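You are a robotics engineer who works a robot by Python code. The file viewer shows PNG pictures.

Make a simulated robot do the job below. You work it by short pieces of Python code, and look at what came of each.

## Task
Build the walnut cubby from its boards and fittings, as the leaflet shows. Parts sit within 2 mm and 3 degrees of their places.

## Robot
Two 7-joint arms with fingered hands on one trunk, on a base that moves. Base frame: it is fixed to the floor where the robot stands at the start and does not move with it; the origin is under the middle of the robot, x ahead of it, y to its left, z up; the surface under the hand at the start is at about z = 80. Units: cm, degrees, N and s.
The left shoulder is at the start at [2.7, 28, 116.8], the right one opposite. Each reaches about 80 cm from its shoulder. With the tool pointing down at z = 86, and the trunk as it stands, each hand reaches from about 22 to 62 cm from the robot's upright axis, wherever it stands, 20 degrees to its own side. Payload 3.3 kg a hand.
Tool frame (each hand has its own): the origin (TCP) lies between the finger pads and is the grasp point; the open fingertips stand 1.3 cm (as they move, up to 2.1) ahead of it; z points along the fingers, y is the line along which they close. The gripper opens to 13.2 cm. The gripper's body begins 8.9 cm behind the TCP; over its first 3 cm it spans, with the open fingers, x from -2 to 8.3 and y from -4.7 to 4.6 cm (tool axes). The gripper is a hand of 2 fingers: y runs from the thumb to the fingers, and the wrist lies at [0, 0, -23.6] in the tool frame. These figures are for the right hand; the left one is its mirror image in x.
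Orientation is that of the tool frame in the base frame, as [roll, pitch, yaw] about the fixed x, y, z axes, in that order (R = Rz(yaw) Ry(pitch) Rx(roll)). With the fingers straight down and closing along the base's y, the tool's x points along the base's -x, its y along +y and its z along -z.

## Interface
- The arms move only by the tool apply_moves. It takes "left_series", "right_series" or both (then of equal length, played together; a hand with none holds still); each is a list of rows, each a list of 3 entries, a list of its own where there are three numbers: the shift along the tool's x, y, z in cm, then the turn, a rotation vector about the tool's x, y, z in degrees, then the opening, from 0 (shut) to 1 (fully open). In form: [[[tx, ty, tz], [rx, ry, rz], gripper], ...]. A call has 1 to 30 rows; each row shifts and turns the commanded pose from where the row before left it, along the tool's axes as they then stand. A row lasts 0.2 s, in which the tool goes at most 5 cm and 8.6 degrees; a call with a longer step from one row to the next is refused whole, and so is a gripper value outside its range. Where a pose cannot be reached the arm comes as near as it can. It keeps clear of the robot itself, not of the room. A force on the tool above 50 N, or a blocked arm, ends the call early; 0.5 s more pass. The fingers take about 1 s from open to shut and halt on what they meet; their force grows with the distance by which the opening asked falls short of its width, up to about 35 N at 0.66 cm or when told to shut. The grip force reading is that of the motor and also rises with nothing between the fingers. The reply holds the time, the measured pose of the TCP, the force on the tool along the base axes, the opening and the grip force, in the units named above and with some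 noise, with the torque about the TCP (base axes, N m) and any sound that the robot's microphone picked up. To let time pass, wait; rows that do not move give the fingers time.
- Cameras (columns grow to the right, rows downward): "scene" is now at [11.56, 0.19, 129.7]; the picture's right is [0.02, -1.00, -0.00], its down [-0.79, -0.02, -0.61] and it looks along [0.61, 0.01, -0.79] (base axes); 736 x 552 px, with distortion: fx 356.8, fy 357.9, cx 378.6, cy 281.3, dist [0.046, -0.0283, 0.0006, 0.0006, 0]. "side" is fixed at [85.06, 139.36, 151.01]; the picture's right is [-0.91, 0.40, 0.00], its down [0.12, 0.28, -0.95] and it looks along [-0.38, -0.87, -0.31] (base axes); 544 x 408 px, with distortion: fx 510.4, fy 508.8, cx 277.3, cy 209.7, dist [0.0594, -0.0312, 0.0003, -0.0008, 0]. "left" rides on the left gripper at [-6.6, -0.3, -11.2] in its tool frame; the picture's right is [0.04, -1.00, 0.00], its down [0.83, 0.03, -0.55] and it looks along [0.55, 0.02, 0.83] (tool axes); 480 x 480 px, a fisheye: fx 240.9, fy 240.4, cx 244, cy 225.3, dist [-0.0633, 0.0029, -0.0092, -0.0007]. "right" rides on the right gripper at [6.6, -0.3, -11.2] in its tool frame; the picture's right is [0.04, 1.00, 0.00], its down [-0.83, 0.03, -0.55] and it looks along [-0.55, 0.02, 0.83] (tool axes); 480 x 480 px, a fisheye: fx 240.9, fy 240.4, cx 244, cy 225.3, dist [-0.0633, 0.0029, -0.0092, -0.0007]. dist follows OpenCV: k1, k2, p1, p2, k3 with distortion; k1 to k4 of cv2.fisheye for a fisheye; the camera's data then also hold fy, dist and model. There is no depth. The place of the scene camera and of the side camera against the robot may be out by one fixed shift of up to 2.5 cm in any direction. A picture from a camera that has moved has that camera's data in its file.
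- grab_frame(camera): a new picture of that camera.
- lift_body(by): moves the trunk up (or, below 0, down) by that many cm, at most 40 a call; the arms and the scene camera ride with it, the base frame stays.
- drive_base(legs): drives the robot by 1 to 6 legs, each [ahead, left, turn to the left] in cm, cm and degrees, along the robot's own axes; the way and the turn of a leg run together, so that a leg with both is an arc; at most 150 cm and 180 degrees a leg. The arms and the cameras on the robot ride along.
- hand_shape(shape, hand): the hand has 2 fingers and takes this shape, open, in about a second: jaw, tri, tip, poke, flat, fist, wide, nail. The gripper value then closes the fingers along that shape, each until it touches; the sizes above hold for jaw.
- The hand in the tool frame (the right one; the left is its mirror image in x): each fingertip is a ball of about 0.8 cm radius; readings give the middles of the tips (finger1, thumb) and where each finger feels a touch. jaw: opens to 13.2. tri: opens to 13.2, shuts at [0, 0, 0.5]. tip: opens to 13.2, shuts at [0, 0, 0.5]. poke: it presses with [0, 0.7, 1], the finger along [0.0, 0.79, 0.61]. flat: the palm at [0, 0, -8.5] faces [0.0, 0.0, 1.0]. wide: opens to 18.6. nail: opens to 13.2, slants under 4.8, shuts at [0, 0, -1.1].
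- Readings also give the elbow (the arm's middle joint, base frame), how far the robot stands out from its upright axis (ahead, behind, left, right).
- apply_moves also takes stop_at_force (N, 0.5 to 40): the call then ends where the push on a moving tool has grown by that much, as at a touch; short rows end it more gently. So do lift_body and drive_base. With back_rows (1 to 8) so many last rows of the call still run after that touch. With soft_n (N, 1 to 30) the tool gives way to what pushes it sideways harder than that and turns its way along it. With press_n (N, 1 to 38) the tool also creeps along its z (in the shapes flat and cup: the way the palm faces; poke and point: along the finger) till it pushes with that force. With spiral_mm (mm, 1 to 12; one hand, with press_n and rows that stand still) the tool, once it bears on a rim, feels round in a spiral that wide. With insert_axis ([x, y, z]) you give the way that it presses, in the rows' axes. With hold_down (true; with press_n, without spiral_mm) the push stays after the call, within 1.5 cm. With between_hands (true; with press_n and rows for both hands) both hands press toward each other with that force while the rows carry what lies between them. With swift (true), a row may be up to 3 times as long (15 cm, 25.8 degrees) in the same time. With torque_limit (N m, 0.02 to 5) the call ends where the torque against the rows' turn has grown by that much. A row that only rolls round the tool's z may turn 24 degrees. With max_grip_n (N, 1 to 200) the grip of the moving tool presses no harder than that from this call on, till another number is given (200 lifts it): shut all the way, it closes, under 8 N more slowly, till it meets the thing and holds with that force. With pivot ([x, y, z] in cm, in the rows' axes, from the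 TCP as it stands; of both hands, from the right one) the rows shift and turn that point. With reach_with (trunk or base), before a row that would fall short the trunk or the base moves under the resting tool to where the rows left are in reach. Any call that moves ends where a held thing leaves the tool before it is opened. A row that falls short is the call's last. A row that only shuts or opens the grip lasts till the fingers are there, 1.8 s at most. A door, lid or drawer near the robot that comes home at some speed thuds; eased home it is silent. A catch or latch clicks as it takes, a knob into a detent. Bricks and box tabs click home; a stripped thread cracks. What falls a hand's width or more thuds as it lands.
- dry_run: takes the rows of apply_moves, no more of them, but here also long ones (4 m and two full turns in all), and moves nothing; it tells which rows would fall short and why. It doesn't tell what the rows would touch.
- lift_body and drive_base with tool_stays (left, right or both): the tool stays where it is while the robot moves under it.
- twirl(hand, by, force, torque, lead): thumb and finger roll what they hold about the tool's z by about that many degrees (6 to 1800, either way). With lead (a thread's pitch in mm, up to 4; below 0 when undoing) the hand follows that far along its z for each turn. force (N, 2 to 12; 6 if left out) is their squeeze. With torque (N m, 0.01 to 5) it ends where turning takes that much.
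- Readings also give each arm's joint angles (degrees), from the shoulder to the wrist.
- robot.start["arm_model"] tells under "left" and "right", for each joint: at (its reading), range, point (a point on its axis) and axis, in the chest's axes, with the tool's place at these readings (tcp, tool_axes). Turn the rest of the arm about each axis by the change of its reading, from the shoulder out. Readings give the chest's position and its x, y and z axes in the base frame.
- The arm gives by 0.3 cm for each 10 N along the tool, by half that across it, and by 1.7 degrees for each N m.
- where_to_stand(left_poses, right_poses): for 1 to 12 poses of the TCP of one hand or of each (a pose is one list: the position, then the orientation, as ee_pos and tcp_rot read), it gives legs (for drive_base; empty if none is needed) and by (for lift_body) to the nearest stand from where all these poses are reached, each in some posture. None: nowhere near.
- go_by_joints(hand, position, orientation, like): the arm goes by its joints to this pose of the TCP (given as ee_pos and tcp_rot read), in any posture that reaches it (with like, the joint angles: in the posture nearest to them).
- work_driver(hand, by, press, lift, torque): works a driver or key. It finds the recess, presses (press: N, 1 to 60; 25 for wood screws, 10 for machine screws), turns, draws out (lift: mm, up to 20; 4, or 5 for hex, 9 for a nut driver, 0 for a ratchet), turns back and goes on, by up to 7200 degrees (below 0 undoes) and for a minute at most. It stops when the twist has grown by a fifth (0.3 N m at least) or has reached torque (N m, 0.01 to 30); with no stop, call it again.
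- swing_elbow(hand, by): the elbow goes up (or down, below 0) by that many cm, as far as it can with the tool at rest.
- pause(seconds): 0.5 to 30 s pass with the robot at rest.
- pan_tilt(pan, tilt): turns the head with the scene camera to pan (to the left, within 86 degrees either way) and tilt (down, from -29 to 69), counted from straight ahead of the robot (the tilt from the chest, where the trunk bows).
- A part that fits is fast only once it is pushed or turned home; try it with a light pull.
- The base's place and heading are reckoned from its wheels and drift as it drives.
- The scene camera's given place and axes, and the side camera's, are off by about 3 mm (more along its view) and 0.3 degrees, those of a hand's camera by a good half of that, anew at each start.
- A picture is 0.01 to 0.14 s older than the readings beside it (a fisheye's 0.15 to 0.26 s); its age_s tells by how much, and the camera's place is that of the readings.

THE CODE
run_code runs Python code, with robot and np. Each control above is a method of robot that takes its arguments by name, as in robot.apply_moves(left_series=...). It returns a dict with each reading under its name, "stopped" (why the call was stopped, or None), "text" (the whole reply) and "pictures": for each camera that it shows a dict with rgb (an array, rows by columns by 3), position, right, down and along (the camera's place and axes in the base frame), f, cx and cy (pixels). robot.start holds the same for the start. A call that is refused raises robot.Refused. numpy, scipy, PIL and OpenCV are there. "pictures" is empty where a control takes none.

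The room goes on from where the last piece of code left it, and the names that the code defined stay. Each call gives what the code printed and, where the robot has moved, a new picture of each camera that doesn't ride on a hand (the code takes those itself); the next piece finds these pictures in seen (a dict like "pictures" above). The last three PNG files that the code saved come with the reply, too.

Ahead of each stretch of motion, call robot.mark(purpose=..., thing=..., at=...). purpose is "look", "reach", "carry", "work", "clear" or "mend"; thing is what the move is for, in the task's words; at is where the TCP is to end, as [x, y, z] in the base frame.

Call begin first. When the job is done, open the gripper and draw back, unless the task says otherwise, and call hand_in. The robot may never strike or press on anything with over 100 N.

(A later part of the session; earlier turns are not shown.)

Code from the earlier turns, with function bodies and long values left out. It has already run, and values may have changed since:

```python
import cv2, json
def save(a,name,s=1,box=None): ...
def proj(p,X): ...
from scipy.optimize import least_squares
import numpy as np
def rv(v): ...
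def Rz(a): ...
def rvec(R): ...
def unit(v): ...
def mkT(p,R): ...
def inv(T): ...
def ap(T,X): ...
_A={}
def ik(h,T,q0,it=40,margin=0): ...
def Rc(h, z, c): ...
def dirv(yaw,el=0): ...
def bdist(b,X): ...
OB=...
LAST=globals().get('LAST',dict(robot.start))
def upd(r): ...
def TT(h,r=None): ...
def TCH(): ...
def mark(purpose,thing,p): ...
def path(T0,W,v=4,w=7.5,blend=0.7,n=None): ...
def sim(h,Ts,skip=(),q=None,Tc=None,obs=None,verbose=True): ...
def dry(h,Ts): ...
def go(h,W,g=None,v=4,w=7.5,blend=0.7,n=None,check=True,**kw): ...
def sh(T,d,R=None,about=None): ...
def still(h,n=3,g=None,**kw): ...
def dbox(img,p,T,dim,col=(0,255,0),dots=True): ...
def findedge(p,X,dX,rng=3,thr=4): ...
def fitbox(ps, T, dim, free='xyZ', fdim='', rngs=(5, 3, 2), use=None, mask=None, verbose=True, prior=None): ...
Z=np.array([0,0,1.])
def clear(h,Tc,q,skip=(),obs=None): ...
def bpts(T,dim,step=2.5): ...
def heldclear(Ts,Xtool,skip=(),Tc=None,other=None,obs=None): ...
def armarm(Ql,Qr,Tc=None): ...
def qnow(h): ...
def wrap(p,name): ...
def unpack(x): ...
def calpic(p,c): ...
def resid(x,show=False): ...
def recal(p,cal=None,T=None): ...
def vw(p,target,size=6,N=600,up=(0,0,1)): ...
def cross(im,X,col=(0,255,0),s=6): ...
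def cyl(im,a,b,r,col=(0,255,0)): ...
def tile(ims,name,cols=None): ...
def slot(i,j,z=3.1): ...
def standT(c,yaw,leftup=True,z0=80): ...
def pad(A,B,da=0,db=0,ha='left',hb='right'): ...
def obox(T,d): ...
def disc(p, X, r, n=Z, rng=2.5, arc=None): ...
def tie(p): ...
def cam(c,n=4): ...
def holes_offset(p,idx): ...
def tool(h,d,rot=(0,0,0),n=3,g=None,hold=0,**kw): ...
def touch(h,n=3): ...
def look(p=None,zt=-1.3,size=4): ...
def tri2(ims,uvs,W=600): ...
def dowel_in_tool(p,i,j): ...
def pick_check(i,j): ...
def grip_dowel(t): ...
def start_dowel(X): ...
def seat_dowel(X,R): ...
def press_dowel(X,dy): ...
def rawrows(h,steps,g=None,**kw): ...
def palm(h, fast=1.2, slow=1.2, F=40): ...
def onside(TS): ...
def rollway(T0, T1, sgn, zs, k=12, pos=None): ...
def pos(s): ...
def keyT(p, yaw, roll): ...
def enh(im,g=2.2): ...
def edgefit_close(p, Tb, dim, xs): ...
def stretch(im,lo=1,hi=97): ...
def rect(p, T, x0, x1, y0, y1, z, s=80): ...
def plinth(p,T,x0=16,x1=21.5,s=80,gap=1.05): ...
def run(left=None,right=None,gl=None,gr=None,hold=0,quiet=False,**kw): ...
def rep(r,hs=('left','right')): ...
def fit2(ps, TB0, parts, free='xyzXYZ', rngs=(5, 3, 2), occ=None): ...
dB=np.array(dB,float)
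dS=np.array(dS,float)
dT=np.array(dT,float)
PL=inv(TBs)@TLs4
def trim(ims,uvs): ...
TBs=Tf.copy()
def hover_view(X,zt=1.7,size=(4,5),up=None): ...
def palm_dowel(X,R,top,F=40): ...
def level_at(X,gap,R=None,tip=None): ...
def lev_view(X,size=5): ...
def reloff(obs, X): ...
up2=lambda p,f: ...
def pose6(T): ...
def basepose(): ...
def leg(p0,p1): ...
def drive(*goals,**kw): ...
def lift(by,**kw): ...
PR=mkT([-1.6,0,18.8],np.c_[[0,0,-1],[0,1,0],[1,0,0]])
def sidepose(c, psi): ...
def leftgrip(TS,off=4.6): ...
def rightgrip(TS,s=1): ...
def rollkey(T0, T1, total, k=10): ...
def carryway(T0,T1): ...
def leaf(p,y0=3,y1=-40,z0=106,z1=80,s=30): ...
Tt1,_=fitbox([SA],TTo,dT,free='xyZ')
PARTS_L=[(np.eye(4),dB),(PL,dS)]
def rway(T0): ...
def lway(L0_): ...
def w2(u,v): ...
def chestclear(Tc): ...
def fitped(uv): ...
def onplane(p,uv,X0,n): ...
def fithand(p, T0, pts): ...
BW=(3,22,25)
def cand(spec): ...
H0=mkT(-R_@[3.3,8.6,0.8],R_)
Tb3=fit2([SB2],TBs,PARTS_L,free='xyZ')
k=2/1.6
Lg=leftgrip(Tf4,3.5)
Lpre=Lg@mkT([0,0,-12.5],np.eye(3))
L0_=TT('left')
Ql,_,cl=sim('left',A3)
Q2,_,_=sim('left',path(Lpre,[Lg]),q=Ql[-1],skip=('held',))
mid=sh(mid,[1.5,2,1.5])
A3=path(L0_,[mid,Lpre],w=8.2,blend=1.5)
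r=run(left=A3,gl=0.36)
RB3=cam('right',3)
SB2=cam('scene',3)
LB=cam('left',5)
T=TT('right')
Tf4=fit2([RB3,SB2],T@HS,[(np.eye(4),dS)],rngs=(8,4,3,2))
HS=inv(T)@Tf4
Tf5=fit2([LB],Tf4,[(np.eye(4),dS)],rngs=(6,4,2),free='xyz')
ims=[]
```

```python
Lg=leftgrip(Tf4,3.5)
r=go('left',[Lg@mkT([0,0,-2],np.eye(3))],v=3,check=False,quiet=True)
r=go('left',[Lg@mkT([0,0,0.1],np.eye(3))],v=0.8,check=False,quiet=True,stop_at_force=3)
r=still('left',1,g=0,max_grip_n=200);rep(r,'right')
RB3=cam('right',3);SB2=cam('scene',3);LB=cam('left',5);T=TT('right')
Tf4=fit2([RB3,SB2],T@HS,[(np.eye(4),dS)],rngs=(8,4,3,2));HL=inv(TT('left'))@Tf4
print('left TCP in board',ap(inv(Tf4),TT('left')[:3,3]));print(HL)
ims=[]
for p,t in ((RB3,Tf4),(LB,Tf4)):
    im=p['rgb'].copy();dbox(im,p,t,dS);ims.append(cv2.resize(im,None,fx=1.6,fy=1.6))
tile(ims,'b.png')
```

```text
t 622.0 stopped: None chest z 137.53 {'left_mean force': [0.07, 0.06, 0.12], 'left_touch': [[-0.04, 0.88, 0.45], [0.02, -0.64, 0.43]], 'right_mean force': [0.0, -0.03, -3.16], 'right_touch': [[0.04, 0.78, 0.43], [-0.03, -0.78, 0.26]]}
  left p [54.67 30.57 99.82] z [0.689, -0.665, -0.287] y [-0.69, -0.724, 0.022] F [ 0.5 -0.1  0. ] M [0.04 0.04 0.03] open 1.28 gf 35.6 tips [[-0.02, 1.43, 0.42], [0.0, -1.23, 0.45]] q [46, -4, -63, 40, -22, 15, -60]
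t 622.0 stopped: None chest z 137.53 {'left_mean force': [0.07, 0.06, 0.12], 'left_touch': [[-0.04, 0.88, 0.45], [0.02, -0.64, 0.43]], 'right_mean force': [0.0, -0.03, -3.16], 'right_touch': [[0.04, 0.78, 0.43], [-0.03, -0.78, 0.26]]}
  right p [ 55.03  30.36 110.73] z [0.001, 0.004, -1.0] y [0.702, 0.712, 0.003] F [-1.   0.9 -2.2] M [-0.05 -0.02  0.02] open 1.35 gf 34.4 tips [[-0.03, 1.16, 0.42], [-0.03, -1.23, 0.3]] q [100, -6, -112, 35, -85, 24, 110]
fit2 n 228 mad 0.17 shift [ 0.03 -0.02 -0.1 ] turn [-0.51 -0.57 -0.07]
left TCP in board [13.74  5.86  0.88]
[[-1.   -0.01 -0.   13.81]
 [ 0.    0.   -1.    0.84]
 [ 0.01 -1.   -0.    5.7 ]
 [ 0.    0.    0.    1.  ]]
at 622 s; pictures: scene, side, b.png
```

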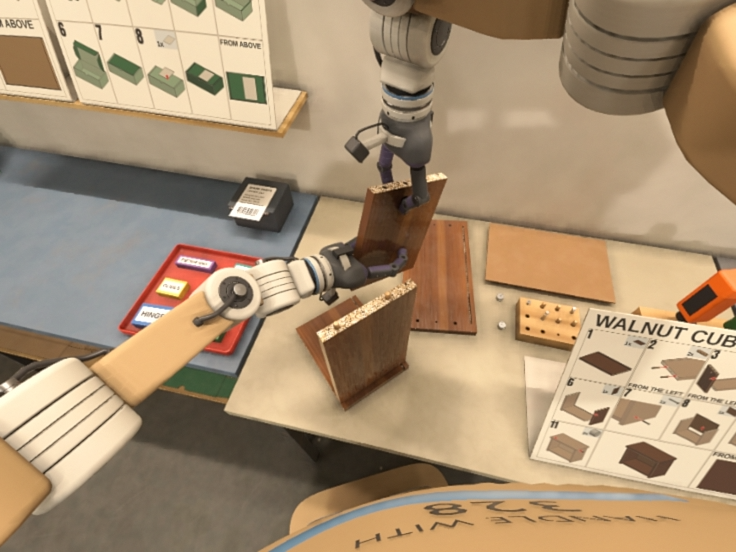

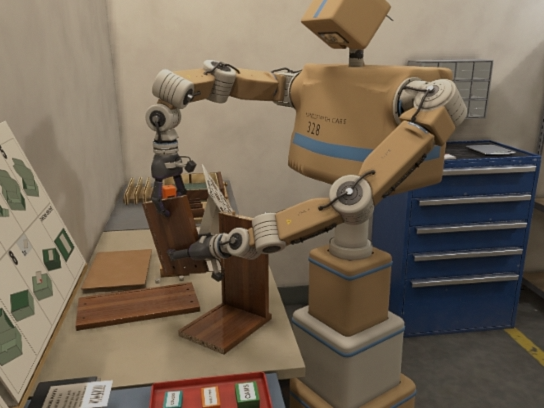

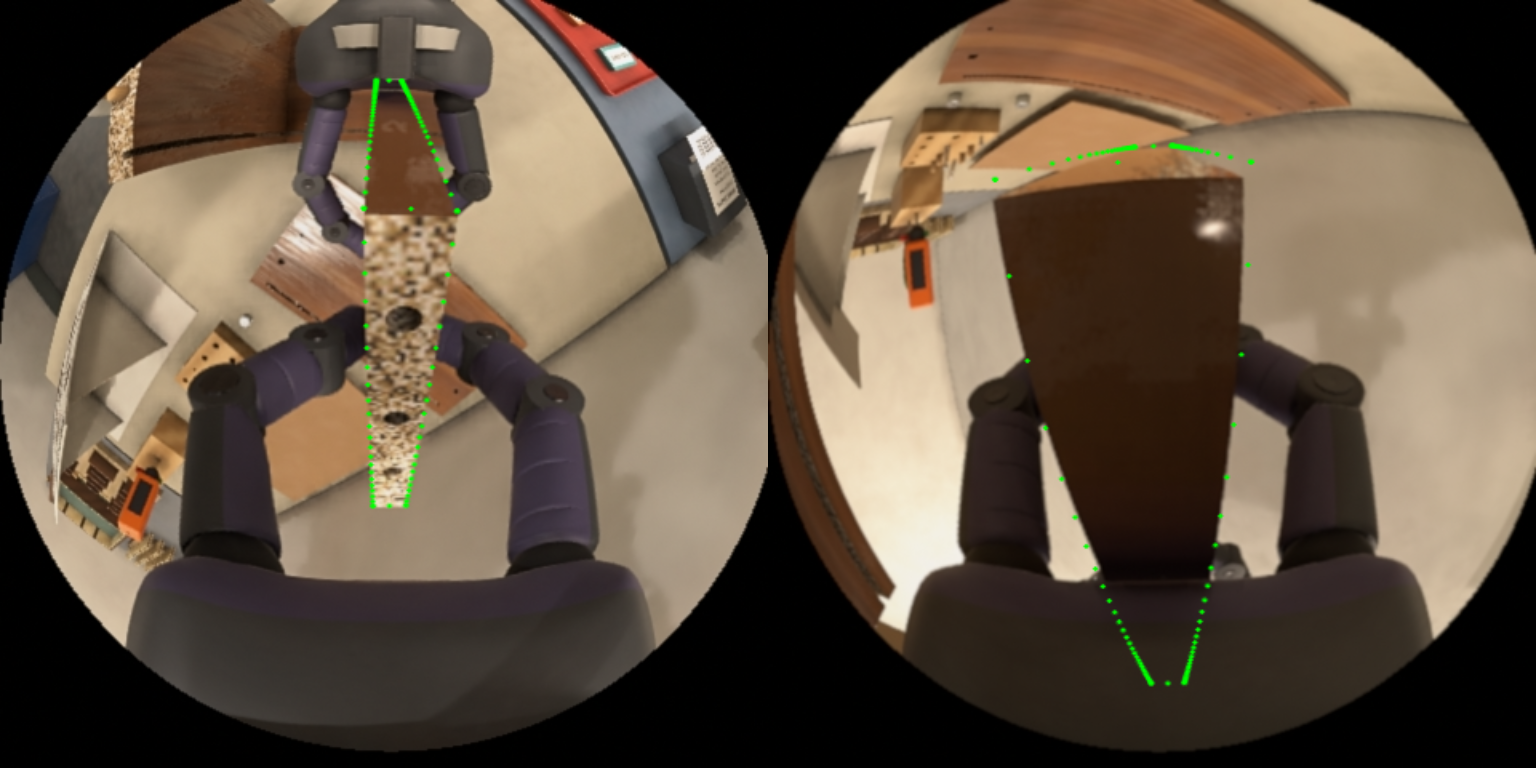

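```python
Tf5=fithand(LB,Tf4,[([20,15,0],(228*k,199*k)),([20,15,1.6],(474*k,179*k))]) if False else Tf4
HL=mkT([13.7,0.84,5.85],np.array([[-1,0,0],[0,0,-1],[0,-1,0.]]))
TBs=Tb3.copy();Tfin=TBs@PR;Xb=ap(Tfin,[18,4.5,1.6]);Xfr=ap(Tfin,[18,12.5,1.6]);print(Xb,Xfr)
Lfin=Tfin@inv(HL);print(Lfin)
OB.pop('held',None);OB['Lb']=obox(TBs,dB);OB['Ls']=obox(TBs@PL,dS)
OBv=dict(OB);OBv['side']=obox(sh(Tfin,[0,0,1.5]),dS)
CAMP=np.array([6.6,-0.3,-11.2]);CAMA=unit([-0.55,0.02,0.83]);out=[]
for caz in (-135,-120,-105,-90):
  for dist in (13,16):
    cp=Xb+dist*dirv(caz)+[0,0,-2.0]
    for yaw in (caz+180-30,caz+180,caz+180+30):
      for tilt in (25,35,45):
        R=Rc('right',dirv(yaw,-90+tilt),-dirv(yaw));p=cp-R@CAMP;off=np.degrees(np.arccos(unit(Xb-cp)@(R@CAMA)))
        if off>47: continue
        Xf=ap(mkT(p,R),[[0,0,0.5],[0,4.3,-4.5],[0,-4.3,-4.5]]);dL=bdist(OB['Lb'],Xf).min()-1
        A=_A['right'];q0=np.random.RandomState(1).uniform([40,-10,-145,30,-80,-40,-100],[165,60,-40,130,40,90,100],(14,7));q_,e_,P_=ik('right',inv(TCH())@mkT(p,R),q0,30);q_=q_[e_<0.15]
        if not len(q_): continue
        m=np.minimum(q_-A['lo'],A['hi']-q_).min(1);c_,w_=clear('right',TCH(),q_,obs=OBv);sc=np.minimum(m,c_*4);i=sc.argmax()
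        out.append((round(float(min(sc[i],dL*6)),1),caz,dist,yaw,tilt,round(off),p.round(1).tolist(),round(float(dL),1),round(float(c_[i]),1),w_[i],q_[i].round().astype(int).tolist()))
out.sort(key=lambda o:-o[0])
for o in out[:22]: print(o)
```

```text
[ 38.91  29.58 108.25] [ 33.27  35.26 108.25]
[[  0.71   0.     0.71  41.01]
 [  0.71   0.    -0.71  33.57]
 [  0.     1.     0.   109.01]
 [  0.     0.     0.     1.  ]]
(12.8, -105, 16, 105, 35, 42, [31.4, 25.5, 100.9], 4.0, 3.2, 'Lb', [91, 36, -130, 130, -19, -23, -8])
(12.7, -105, 16, 75, 25, 39, [37.3, 24.6, 98.9], 2.7, 3.2, 'Lb', [77, 34, -104, 126, -56, -37, 31])
(12.5, -105, 16, 105, 45, 36, [31.2, 26.2, 103.0], 3.9, 3.1, 'Lb', [86, 46, -127, 131, -11, -19, -21])
(11.1, -90, 16, 90, 25, 39, [38.6, 24.3, 98.9], 2.0, 2.8, 'side', [77, 39, -102, 121, -51, -24, 6])
(10.3, -120, 16, 60, 25, 39, [36.0, 25.2, 98.9], 3.2, 2.6, 'self', [94, 14, -128, 129, -48, -43, 69])
(10.2, -105, 16, 75, 35, 29, [37.5, 25.6, 100.9], 1.7, 2.7, 'Lb', [88, 36, -125, 131, -26, -42, 19])
(10.1, -105, 16, 45, 35, 40, [42.9, 22.7, 100.9], 2.3, 2.5, 'Lb', [88, 28, -120, 131, -55, -56, 71])
(9.9, -90, 16, 120, 35, 42, [32.7, 23.7, 100.9], 3.2, 2.5, 'Lb', [74, 46, -101, 122, -44, -6, -28])
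(9.7, -90, 16, 120, 45, 36, [32.4, 24.3, 103.0], 3.2, 2.4, 'Lb', [80, 51, -112, 122, -28, 2, -33])
(9.3, -105, 16, 45, 45, 34, [43.5, 23.2, 103.0], 2.2, 2.3, 'Lb', [4, 19, -16, 134, -74, -73, -6])
(8.1, -120, 16, 90, 45, 36, [30.6, 28.3, 103.0], 4.2, 2.0, 'self', [28, 40, -55, 136, -57, -42, -15])
(7.9, -120, 16, 90, 35, 42, [30.6, 27.6, 100.9], 4.3, 2.0, 'self', [93, 24, -135, 134, -15, -41, 13])
(6.9, -90, 16, 90, 35, 29, [38.6, 25.4, 100.9], 1.2, 2.4, 'Lb', [92, 40, -129, 125, -20, -23, 0])
(6.6, -90, 16, 60, 35, 40, [44.6, 24.0, 100.9], 1.8, 1.7, 'Lb', [37, 39, -50, 124, -73, -49, 15])
(6.0, -105, 16, 75, 45, 19, [37.7, 26.4, 103.0], 1.0, 2.5, 'Lb', [25, 44, -49, 134, -52, -46, -11])
(5.9, -90, 16, 60, 45, 34, [44.9, 24.6, 103.0], 1.6, 1.5, 'Lb', [70, 52, -106, 129, -18, -48, 4])
(4.9, -120, 16, 60, 35, 29, [36.6, 26.1, 100.9], 2.0, 1.2, 'self', [101, 8, -142, 134, -28, -56, 66])
(3.4, -90, 16, 90, 45, 19, [38.6, 26.2, 103.0], 0.6, 2.2, 'Lb', [73, 53, -106, 127, -21, -22, -16])
(3.1, -120, 16, 30, 35, 40, [41.0, 21.9, 100.9], 2.8, 0.8, 'self', [7, 25, -44, 133, -16, -94, -29])
(2.8, -120, 13, 90, 35, 43, [32.1, 30.2, 100.9], 1.4, 0.7, 'Lb', [91, 24, -127, 128, -22, -36, 15])
(2.5, -135, 13, 75, 35, 43, [32.5, 31.9, 100.9], 0.9, 0.6, 'Lb', [90, 13, -124, 127, -37, -48, 45])
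(2.5, -105, 13, 105, 35, 43, [32.2, 28.4, 100.9], 1.4, 0.6, 'Lb', [96, 27, -134, 125, -14, -20, -3])
at 622 s; pictures: none, as the robot has not moved
```

```python
cp=Xb+17.5*dirv(-98)+[0,0,-2.0];Rv_=Rc('right',dirv(92,-63),-dirv(92));Rview=mkT(cp-Rv_@CAMP,Rv_);print(Rview[:3,3],cp)
T0=TT('right');T1=sh(T0,11.5*dirv(-50)+[0,0,0.5]);T1[:3,3]+=[-1,-1,0]
W=[T1,mkT([55,14,109],Rc('right',-Z,dirv(190))),mkT([45,16,103],Rc('right',dirv(80,-77),dirv(245))),Rview]
B4=path(T0,W,w=8);n=len(B4)
L0_=TT('left');Lhov=sh(Lfin,[0,0,1.05+1.2])
R1=path(L0_,[Lhov],n=20)
W=[sh(L0_,[-1,1,4]),mkT([49.5,36,110],R1[11][:3,:3]),sh(Lhov,[2.5,2.5,3]),sh(Lhov,[0.3,0.3,2]),Lhov]
A4=path(L0_,W,v=2.5,w=6,blend=0.6);A4=[L0_]*5+A4;N=max(n,len(A4));A4+=[A4[-1]]*(N-len(A4));B4=path(T0,[T1,mkT([55,14,109],Rc('right',-Z,dirv(190))),mkT([45,16,103],Rc('right',dirv(80,-77),dirv(245))),Rview],w=8,n=N)
Ql,_,cl=sim('left',A4);Qr,_,cr_=sim('right',B4);print(cl.round(1),cr_.round(1));armarm(Ql,Qr);print(Qr.round()[::5])
heldclear(A4,bpts(HL,dS),other={'right':Qr});print(np.array([bdist(OB['Lb'],ap(t,bpts(HL,dS,1))).min() for t in A4]).round(1))
print(np.array([ap(inv(a@HL),b[:3,3]) for a,b in zip(A4,B4)])[:10].round(1))
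print(dry('right',B4),dry('left',A4))
```

```text
[35.8  23.2  99.27] [ 36.48  12.26 106.25]
sim left n 26 err 0.0@6 clear 1.5 Lb@25 margin 17 j2@4 qend [ 11.   9. -25.  96. -46.   1.  18.]
sim right n 26 err 0.0@3 clear 3.3 Lb@25 margin 1 j5@1 qend [  84.   40. -115.  128.  -40.  -28.    6.]
[5.2 5.2 5.2 5.2 5.2 5.2 5.  5.  5.1 5.3 5.6 6.  6.  5.5 5.  4.6 4.  3.  2.2 2.  2.5 3.4 4.2 3.5 2.  1.5] [10.7 12.6 15.1 17.2 17.6 17.  16.5 16.3 16.3 15.7 14.8 13.9 12.7 11.3 10.   8.8  7.8  7.3  7.1  7.2  6.7  6.5  7.   6.   4.   3.3]
arm-arm 12.8@0
[[ 100.   -5. -115.   35.  -83.   27.  109.]
 [ 103.   16. -113.   54.  -81.   21.   95.]
 [ 105.   30. -112.   82.  -78.   14.   76.]
 [ 103.   39. -112.  106.  -69.    3.   58.]
 [  97.   44. -114.  122.  -57.  -10.   33.]
 [  84.   40. -115.  128.  -40.  -28.    6.]]
held {'Lb': (2.2, 25), 'right': (0.8, 6)}
[9.9 9.9 9.9 9.9 9.9 9.9 9.8 9.6 9.1 8.6 8.1 7.5 7.  6.6 6.2 5.8 5.3 4.5 3.8 3.4 3.3 4.  4.7 4.4 3.1 2.2]
[[ 2.7  7.4  0.4]
 [ 1.8  4.6 -0.3]
 [ 0.7  1.6 -1.1]
 [-0.  -0.8 -1.9]
 [-0.2 -2.  -2.9]
 [ 0.7 -2.9 -4. ]
 [ 2.7 -4.2 -5.2]
 [ 4.6 -5.5 -6.6]
 [ 6.5 -6.6 -8.2]
 [ 8.6 -7.7 -9.6]]
every row is in reach
right fingertips at the last pose, as now bent (base frame): [[38.8, 15.4, 98.8], [41.2, 14.9, 98.9]] every row is in reach
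left fingertips at the last pose, as now bent (base frame): [[47.6, 23.9, 112.8], [47.6, 23.9, 110.2]]
at 622 s; pictures: scene, side
```

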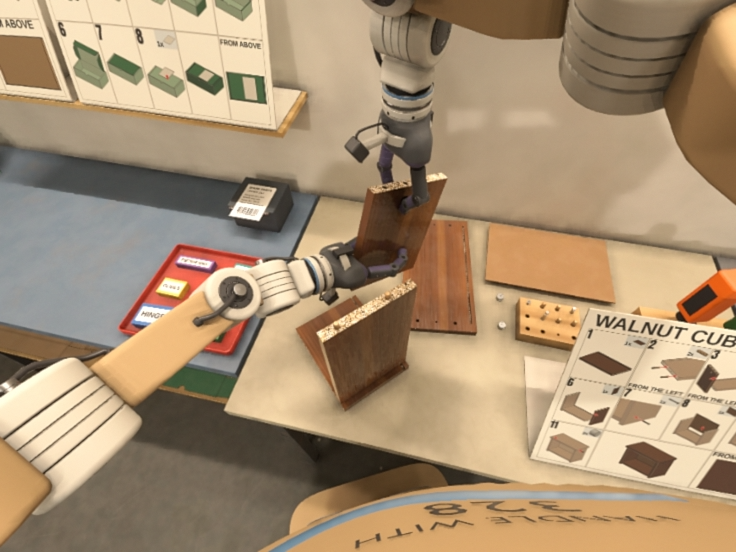

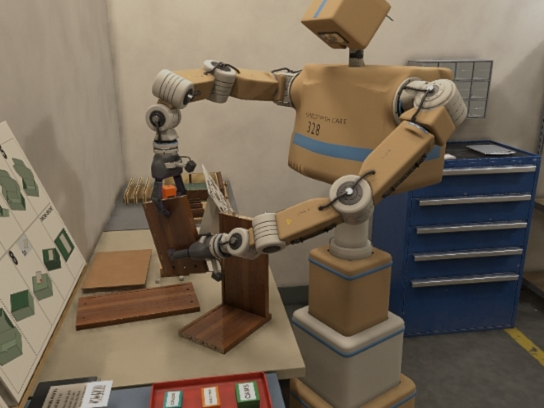

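```python
T0=TT('right');d_=-Tf4[:3,1].copy();d_[2]=0;d_=unit(d_);T1=sh(T0,12.5*d_+[0,0,0.3])
mark("clear","right side board",T1[:3,3])
r=still('right',1,g=0.36,quiet=True)
r=go('right',T1,check=False);rep(r,'left')
SB2=cam('scene',3);LB=cam('left',3);RB3=cam('right',3)
Tf4=fit2([SB2],TT('left')@HL,[(np.eye(4),dS)],rngs=(4,3,2))
print(inv(TT('left'))@Tf4)
ims=[]
for p,t in ((RB3,Tf4),(LB,TT('left')@HL)):
    im=p['rgb'].copy();dbox(im,p,t,dS);ims.append(cv2.resize(im,None,fx=1.6,fy=1.6))
tile(ims,'b.png');save(vw(SB2,ap(Tf4,[6,7.5,0]),22,800)['rgb'],'a.png')
```

```text
t 625.3 stopped: None chest z 137.11 {'left_touch': [[-0.07, 0.92, 0.4], [0.04, -0.65, 0.38]]}
  right p [ 63.9   21.51 110.95] z [0.004, 0.006, -1.0] y [0.703, 0.711, 0.007] F [ 0.4 -0.7 -0.3] M [-0.03 -0.03 -0.01] open 4.74 gf 0.0 tips [[0.03, 3.26, 0.51], [-0.05, -3.15, 0.48]] q [103, 0, -146, 32, -66, 54, 108]
t 625.3 stopped: None chest z 137.11 {'left_touch': [[-0.07, 0.92, 0.4], [0.04, -0.65, 0.38]]}
  left p [54.64 30.63 99.91] z [0.691, -0.664, -0.285] y [-0.689, -0.725, 0.02] F [ 0.1 -0.4  0. ] M [0.01 0.01 0.01] open 1.28 gf 35.1 tips [[-0.02, 1.43, 0.42], [0.0, -1.23, 0.45]] q [46, -4, -63, 42, -22, 15, -60]
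fit2 n 148 mad 0.09 shift [ 0.09  0.01 -0.28] turn [-0.73  0.08  0.07]
[[-1.   -0.01 -0.01 13.52]
 [ 0.01 -0.   -1.    0.68]
 [ 0.01 -1.    0.    5.91]
 [ 0.    0.    0.    1.  ]]
at 625 s; pictures: scene, side, b.png, a.png
```

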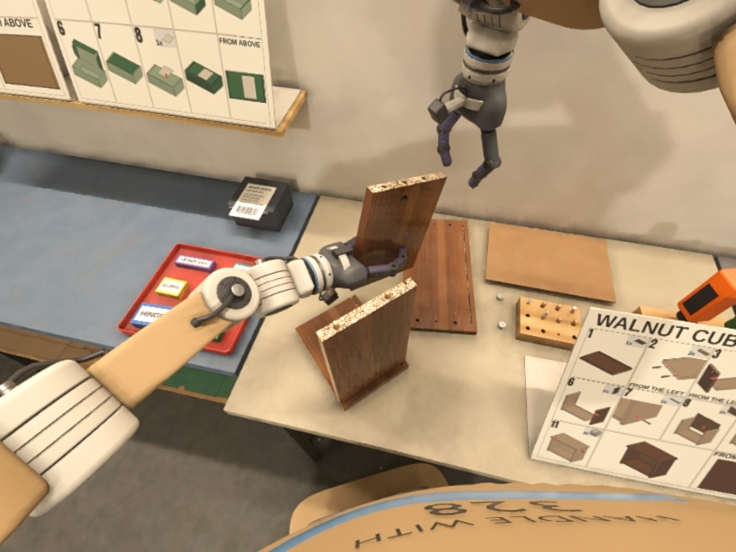

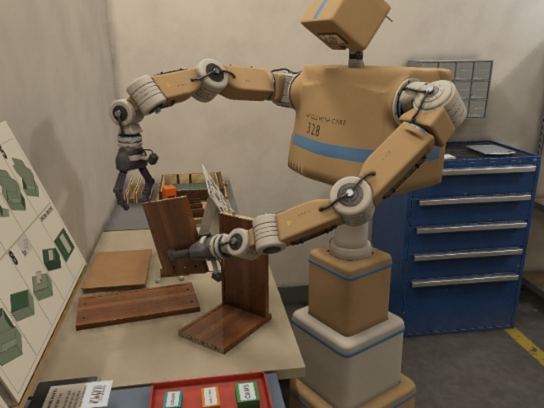

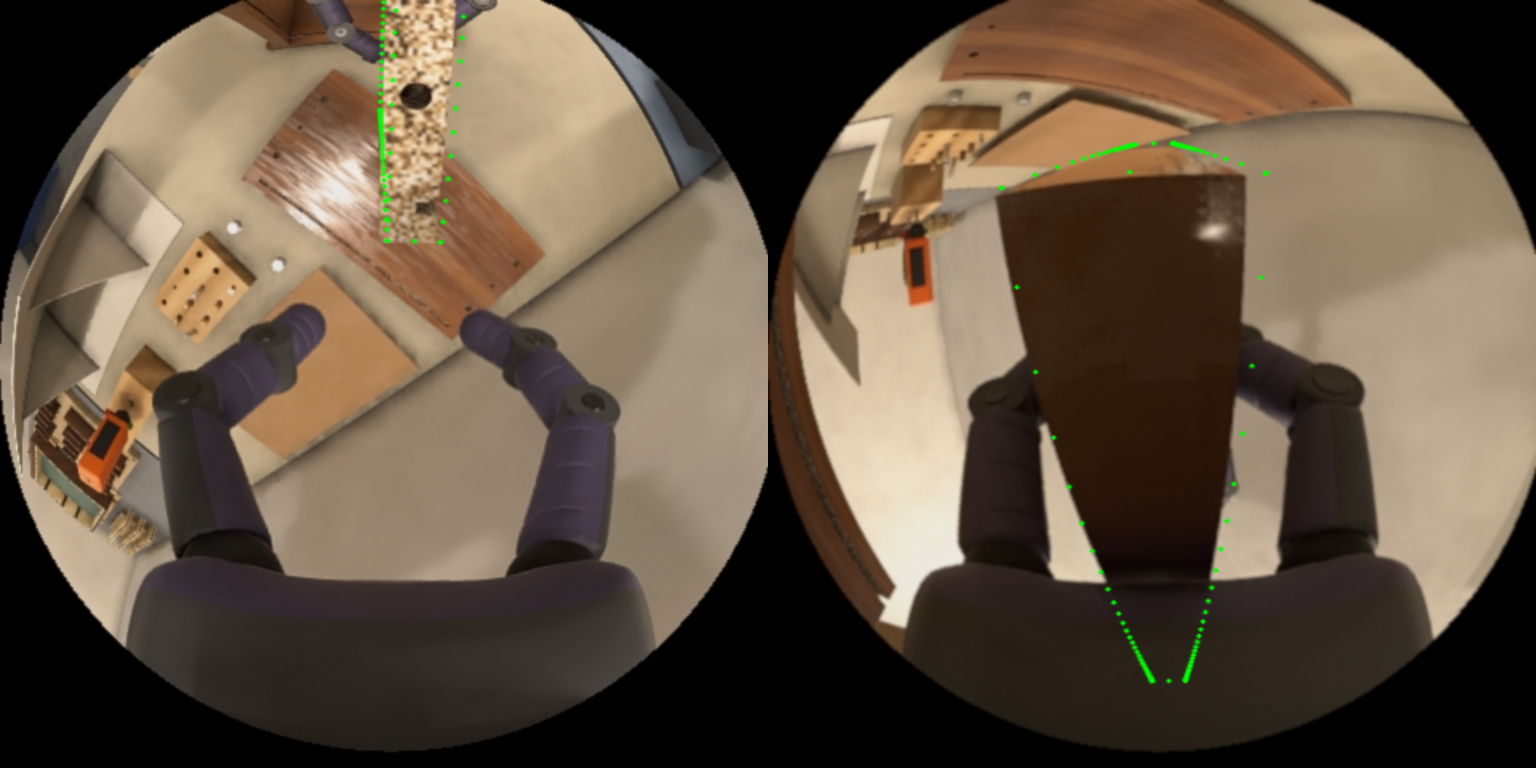

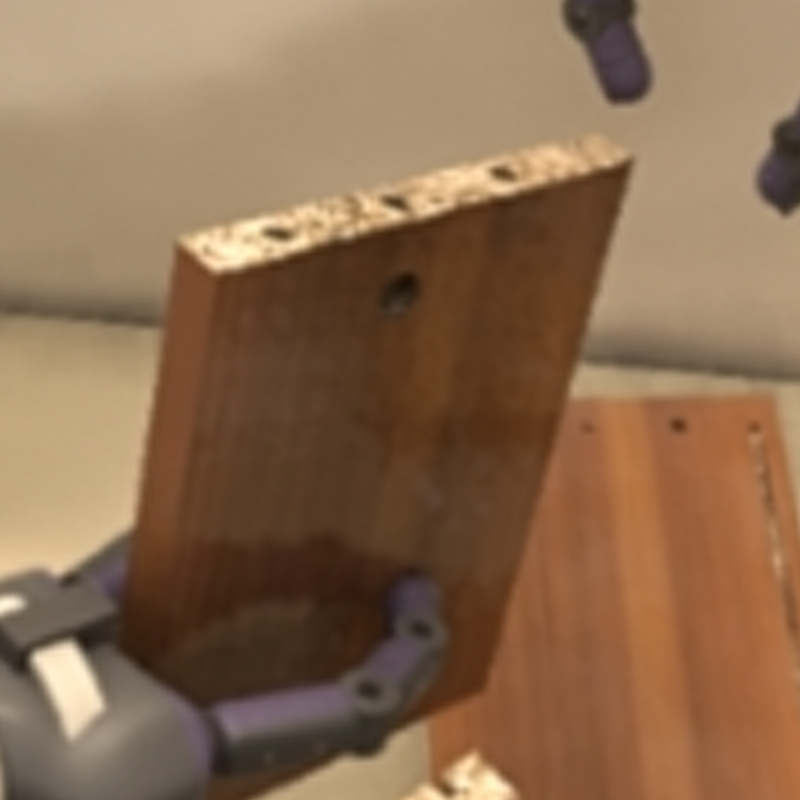

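```python
HL=mkT([13.55,0.8,5.9],np.array([[-1,0,0],[0,0,-1],[0,-1,0.]]));Lfin=Tfin@inv(HL)
L0_=TT('left');Lhov=sh(Lfin,[0,0,1.05+1.3])@mkT([0,0,0],Rz(0))
Rpre_=rv(3.0*dirv(-45))   # raises the top end a little against sag
print('top end rises',(Rpre_@dirv(45))[2]>0)
Lhov=sh(Lhov,[0,0,0.2],Rpre_)
R1=path(L0_,[Lhov],n=20)
W=[sh(L0_,[-0.5,1,5]),mkT([50,36,112],R1[11][:3,:3]),sh(Lhov,[2.5,2.5,3.5]),sh(Lhov,[0.3,0.3,2.2]),Lhov]
A4=path(L0_,W,v=2.5,w=6,blend=0.6)
B4=path(TT('right'),[mkT([55,13,108],Rc('right',-Z,dirv(185))),mkT([45,16,103],Rc('right',dirv(80,-77),dirv(245))),Rview],w=8,n=len(A4))
N=max(len(A4),len(B4));A4+=[A4[-1]]*(N-len(A4))
Ql,_,cl=sim('left',A4);Qr,_,cr_=sim('right',B4);print(cl.round(1));armarm(Ql,Qr);heldclear(A4,bpts(HL,dS),other={'right':Qr})
mark("carry","right side board",Lfin[:3,3])
r=run(left=A4,right=B4,gr=0.05,hold=2)
SB2=cam('scene',5);LB=cam('left',5);RB3=cam('right',5)
Tf4=fit2([SB2],TT('left')@HL,[(np.eye(4),dS)],rngs=(6,4,2));print(inv(Tfin)@Tf4)
ims=[]
for p,t in ((RB3,Tf4),(LB,Tf4)):
    im=p['rgb'].copy();dbox(im,p,t,dS);dbox(im,p,TBs,dB,(255,255,0));ims.append(cv2.resize(im,None,fx=1.6,fy=1.6))
tile(ims,'b.png')
```

```text
top end rises True
sim left n 21 err 0.0@1 clear 1.8 Lb@20 margin 20 j2@0 qend [ 12.  10. -26.  98. -45.   0.  17.]
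sim right n 21 err 0.0@0 clear 3.3 Lb@20 margin 4 j3@0 qend [  93.   36. -127.  129.  -31.  -27.    9.]
[5.3 5.3 5.4 5.4 5.6 6.  6.6 6.5 6.  5.5 5.  4.5 3.8 3.1 3.  3.4 4.1 4.7 3.9 2.3 1.8]
arm-arm 13.9@20
held {'Lb': (2.3, 20), 'right': (2.5, 1)}
t 630.1 stopped: None chest z 137.47 {'left_mean force': [0.28, 0.05, -3.71], 'left_touch': [[0.0, 0.86, 0.39], [0.07, -0.66, 0.41]], 'right_mean force': [0.36, 0.49, 0.26]}
  left p [ 41.02  33.71 111.78] z [0.705, -0.709, -0.005] y [-0.031, -0.038, 0.999] F [-0.3  0.3 -3.5] M [-0.12  0.06  0.02] open 1.28 gf 34.8 tips [[-0.02, 1.43, 0.42], [0.0, -1.23, 0.45]] q [12, 10, -26, 99, -45, 0, 17]
  right p [35.75 23.13 99.38] z [-0.014, 0.451, -0.893] y [-1.0, -0.031, 0.0] F [ 0.3  1.  -0.1] M [-0.03 -0.01 -0.02] open 0.5 gf 0.1 tips [[-0.04, 1.04, 0.45], [-0.02, -1.09, 0.58]] q [92, 36, -126, 129, -33, -28, 9]
fit2 n 124 mad 0.09 shift [-0.09 -0.01 -0.1 ] turn [-2.25  1.78  0.81]
[[ 1.    0.01  0.    0.02]
 [-0.01  1.   -0.    0.23]
 [-0.    0.    1.   -2.81]
 [ 0.    0.    0.    1.  ]]
at 630 s; pictures: scene, side, b.png
```

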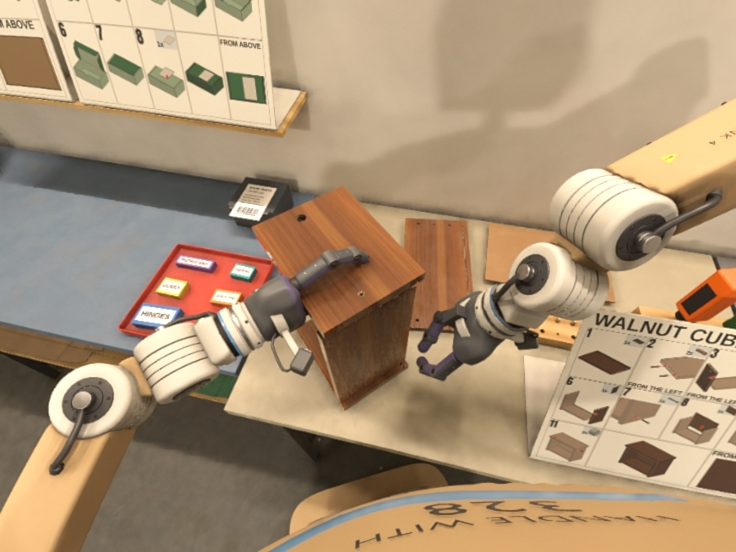

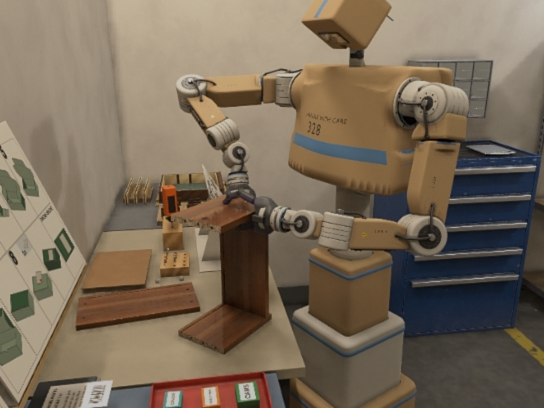

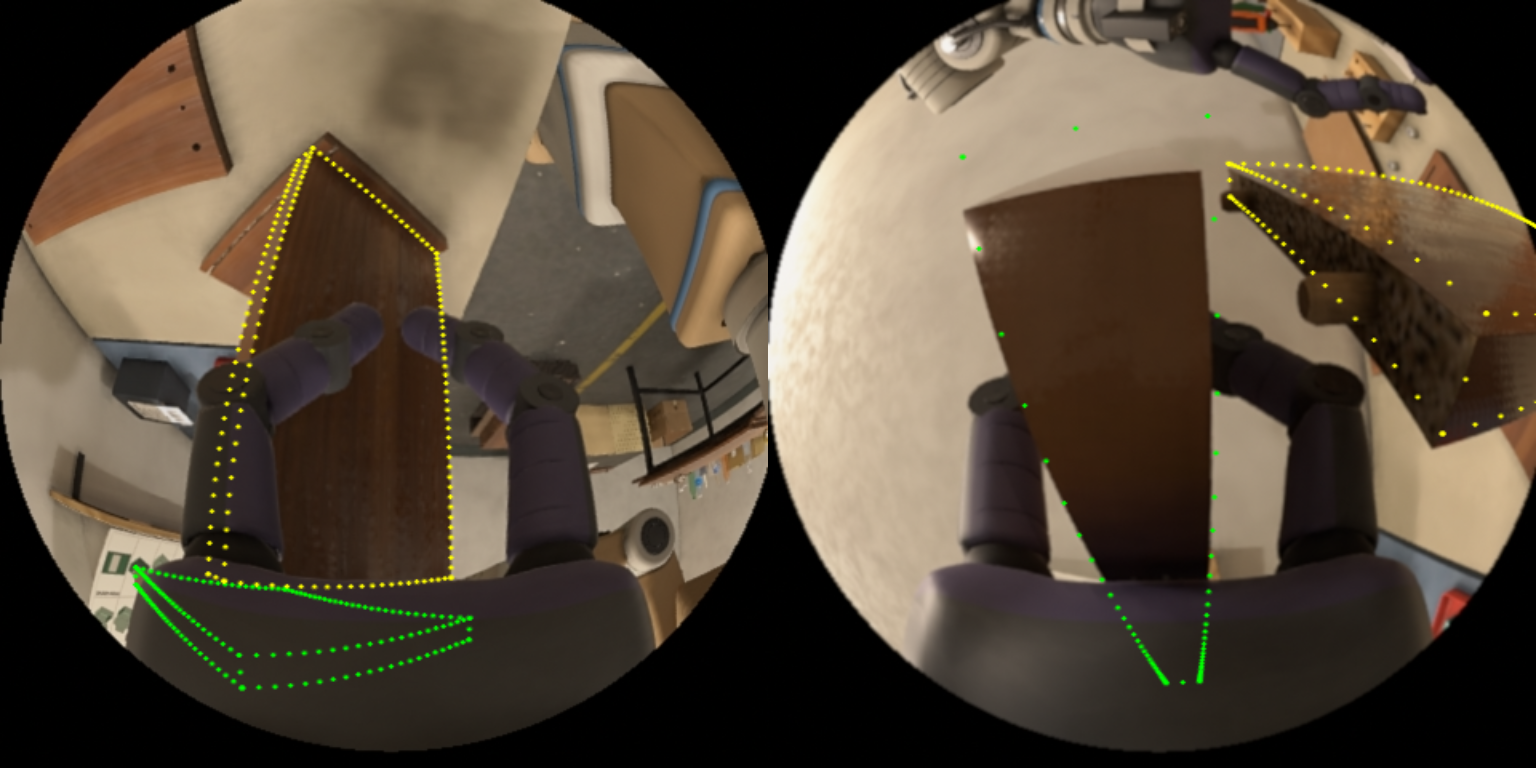

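```python
def fitpts(p,T0,pts,free='xyz',about=None,w=0.05):
    idx=['xyzXYZ'.index(c) for c in free];about=ap(T0,np.mean([c for c,u in pts],0)) if about is None else about
    def m(x): v=np.zeros(6);v[idx]=x;return sh(T0,v[:3],rv(v[3:]),about)
    s_=least_squares(lambda x:np.r_[np.concatenate([proj(p,ap(m(x),c))-np.array(u) for c,u in pts]),x*w],np.zeros(len(idx)));print('res',s_.fun[:-len(idx)].round(1),'x',s_.x.round(2));return m(s_.x)
S_L=fitpts(LB,Tf4,[([20,15,0],((964-768)/1.6,211/1.6)),([20,15,1.6],((1200-768)/1.6,172/1.6))])
def fitedges(ps,T,dim,edges,free='xyz',rngs=(6,3,2),w=0.05):
    # edges: (a,b) in the box frame, all known to be in view
    idx=['xyzXYZ'.index(c) for c in free];c=ap(T,np.mean([e for p,E in zip(ps,edges) for ab in E for e in ab],0))
    for rng in rngs:
        O=[]
        for p,E in zip(ps,edges):
            for a,b in E:
                Xl=np.linspace(a,b,14);q_,nn,ok=findedge(p,ap(T,Xl),T[:3,:3]@unit(np.subtract(b,a)),rng,thr=2.5);O.append((p,Xl[ok],q_[ok],nn[ok]))
        def m(x): v=np.zeros(6);v[idx]=x;return sh(T,v[:3],rv(v[3:]),c)
        s_=least_squares(lambda x:np.concatenate([((proj(p,ap(m(x),X))-q_)*nn).sum(1) for p,X,q_,nn in O if len(X)]+[x*w]),np.zeros(len(idx)),loss='cauchy',f_scale=0.5);T=m(s_.x)
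    print('edges',[(len(X),round(float(np.median(((proj(p,ap(T,X))-q_)*nn).sum(1))),1) if len(X) else None) for p,X,q_,nn in O]);return T
ES_L=[([20,15,0.2],[20,15,1.4]),([19.8,15,1.6],[17.5,15,1.6]),([19.8,15,0],[18.3,15,0])]
S_L=fitedges([LB],S_L,dS,[ES_L])
# the L in the side's frame: a box from x=17.2..18.8, z=1.6..28.4
EB_L=[([17.2,14.8,1.6],[17.2,13.6,1.6]),([17.2,9.5,1.6],[17.2,7,1.6]),([17.2,15,1.8],[17.2,15,2.8]),([18.8,0.3,1.6],[18.8,14.5,1.6]),([18.8,0,2],[18.8,0,12]),([17.4,15,1.6],[18.6,15,1.6])]
B_L=fitedges([LB],Tfin,dS,[EB_L])
print(inv(B_L)@S_L);print('hole minus dowel',ap(inv(B_L)@S_L,[[18,12.5,1.6],[18,4.5,1.6]])-[[18,12.5,1.6],[18,4.5,1.6]])
im=vw(LB,ap(Tfin,[18.5,13,0.3]),8,900)
dbox(im['rgb'],im,S_L,dS);dbox(im['rgb'],im,B_L@inv(PR),dB,(255,255,0))
for y in (4.5,12.5): cyl(im,ap(B_L,[18,y,1.6]),ap(B_L,[18,y,0.55]),0.4,(0,255,255))
save(im['rgb'],'a.png')
```

```text
res [-0.3 -0.9  0.   0.8] x [0.29 0.26 0.07]
edges [(14, -0.1), (14, 0.1), (14, -0.0)]
edges [(14, 0.2), (14, -0.7), (14, 0.1), (14, -0.1), (13, 0.7), (13, -0.1)]
[[ 1.    0.01  0.   -0.13]
 [-0.01  1.   -0.    0.22]
 [-0.    0.    1.   -2.79]
 [ 0.    0.    0.    1.  ]]
hole minus dowel [[ 0.04 -0.03 -2.8 ]
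 [-0.07 -0.02 -2.8 ]]
at 630 s; pictures: a.png
```

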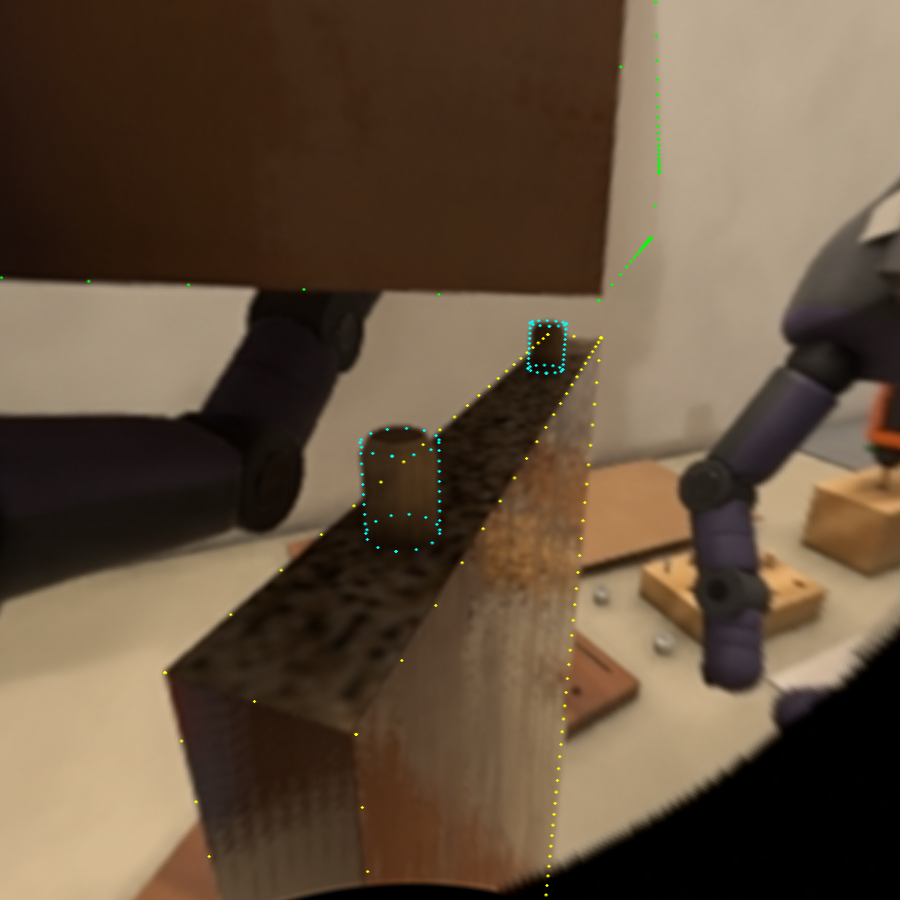

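```python
def corr(Srel,gap):
    # Srel: pose of the side in its final frame; returns the left pose that puts it level, aligned, gap above home
    Tnow=Tfin@Srel;Tgoal=sh(Tfin,[0,0,gap]);return Tgoal@inv(Tnow)@TT('left')
Lh2=corr(inv(B_L)@S_L,1.65);print((Lh2[:3,3]-TT('left')[:3,3]),rvec(Lh2[:3,:3]@TT('left')[:3,:3].T))
cp2=cp+[0,-0.3,0.2];Rv_=Rc('right',dirv(82,-44),-dirv(82));Rview2=mkT(cp2-Rv_@CAMP,Rv_);print(Rview2[:3,3])
B5=path(TT('right'),[Rview2],n=5);Qr,_,cr_=sim('right',B5);print(bdist(OB['Lb'],ap(Rview2,[[0,0,0.5],[0,4.3,-4.5],[0,-4.3,-4.5]])))
mark("carry","right side board",Lfin[:3,3])
r=run(left=path(TT('left'),[Lh2],n=5),right=B5,gr=0.25,hold=2)
SB2=cam('scene',5);LB=cam('left',5);RB3=cam('right',5)
Tf4=fit2([SB2],sh(Tfin,[0,0,1.65]),[(np.eye(4),dS)],rngs=(4,3,2));print(inv(Tfin)@Tf4)
im=enh(vw(RB3,ap(Tfin,[18,7,1.0]),18,1100),1.6);im['rgb']=np.ascontiguousarray(im['rgb'][250:850]);save(im['rgb'],'a.png')
save(up2(RB3,2),'b.png')
```

```text
[-0.01 -0.06 -1.15] [ 0.05 -0.02 -0.79]
[ 37.94  24.52 103.42]
sim right n 5 err 0.0@2 clear 3.5 Lb@0 margin 11 j4@4 qend [  81.   54. -123.  133.   -7.  -32.  -14.]
[3.18 8.64 5.12]
t 632.2 stopped: None chest z 137.46 {'left_mean force': [-0.17, 0.07, -3.14], 'left_touch': [[-0.04, 0.97, 0.38], [-0.05, -0.74, 0.35]], 'right_mean force': [0.06, 0.03, 0.22]}
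  left p [ 40.93  33.48 110.62] z [0.696, -0.718, -0.005] y [-0.036, -0.043, 0.998] F [ 0.1 -0.2 -3.4] M [-0.1   0.05 -0.02] open 1.28 gf 34.5 tips [[-0.02, 1.43, 0.42], [0.0, -1.23, 0.45]] q [12, 10, -26, 96, -45, 2, 15]
  right p [ 37.86  24.59 103.38] z [0.097, 0.71, -0.697] y [-0.991, 0.136, 0.0] F [ 0.4 -0.3  0.4] M [ 0.03  0.03 -0.01] open 3.17 gf 0.1 tips [[-0.01, 2.39, 0.5], [-0.04, -2.51, 0.52]] q [80, 54, -122, 134, -8, -33, -14]
fit2 n 120 mad 0.08 shift [-0.09 -0.11 -0.03] turn [ 0.18 -0.03  0.26]
[[ 1.    0.   -0.    0.11]
 [-0.    1.    0.    0.03]
 [ 0.   -0.    1.   -1.63]
 [ 0.    0.    0.    1.  ]]
at 632 s; pictures: scene, side, a.png, b.png
```

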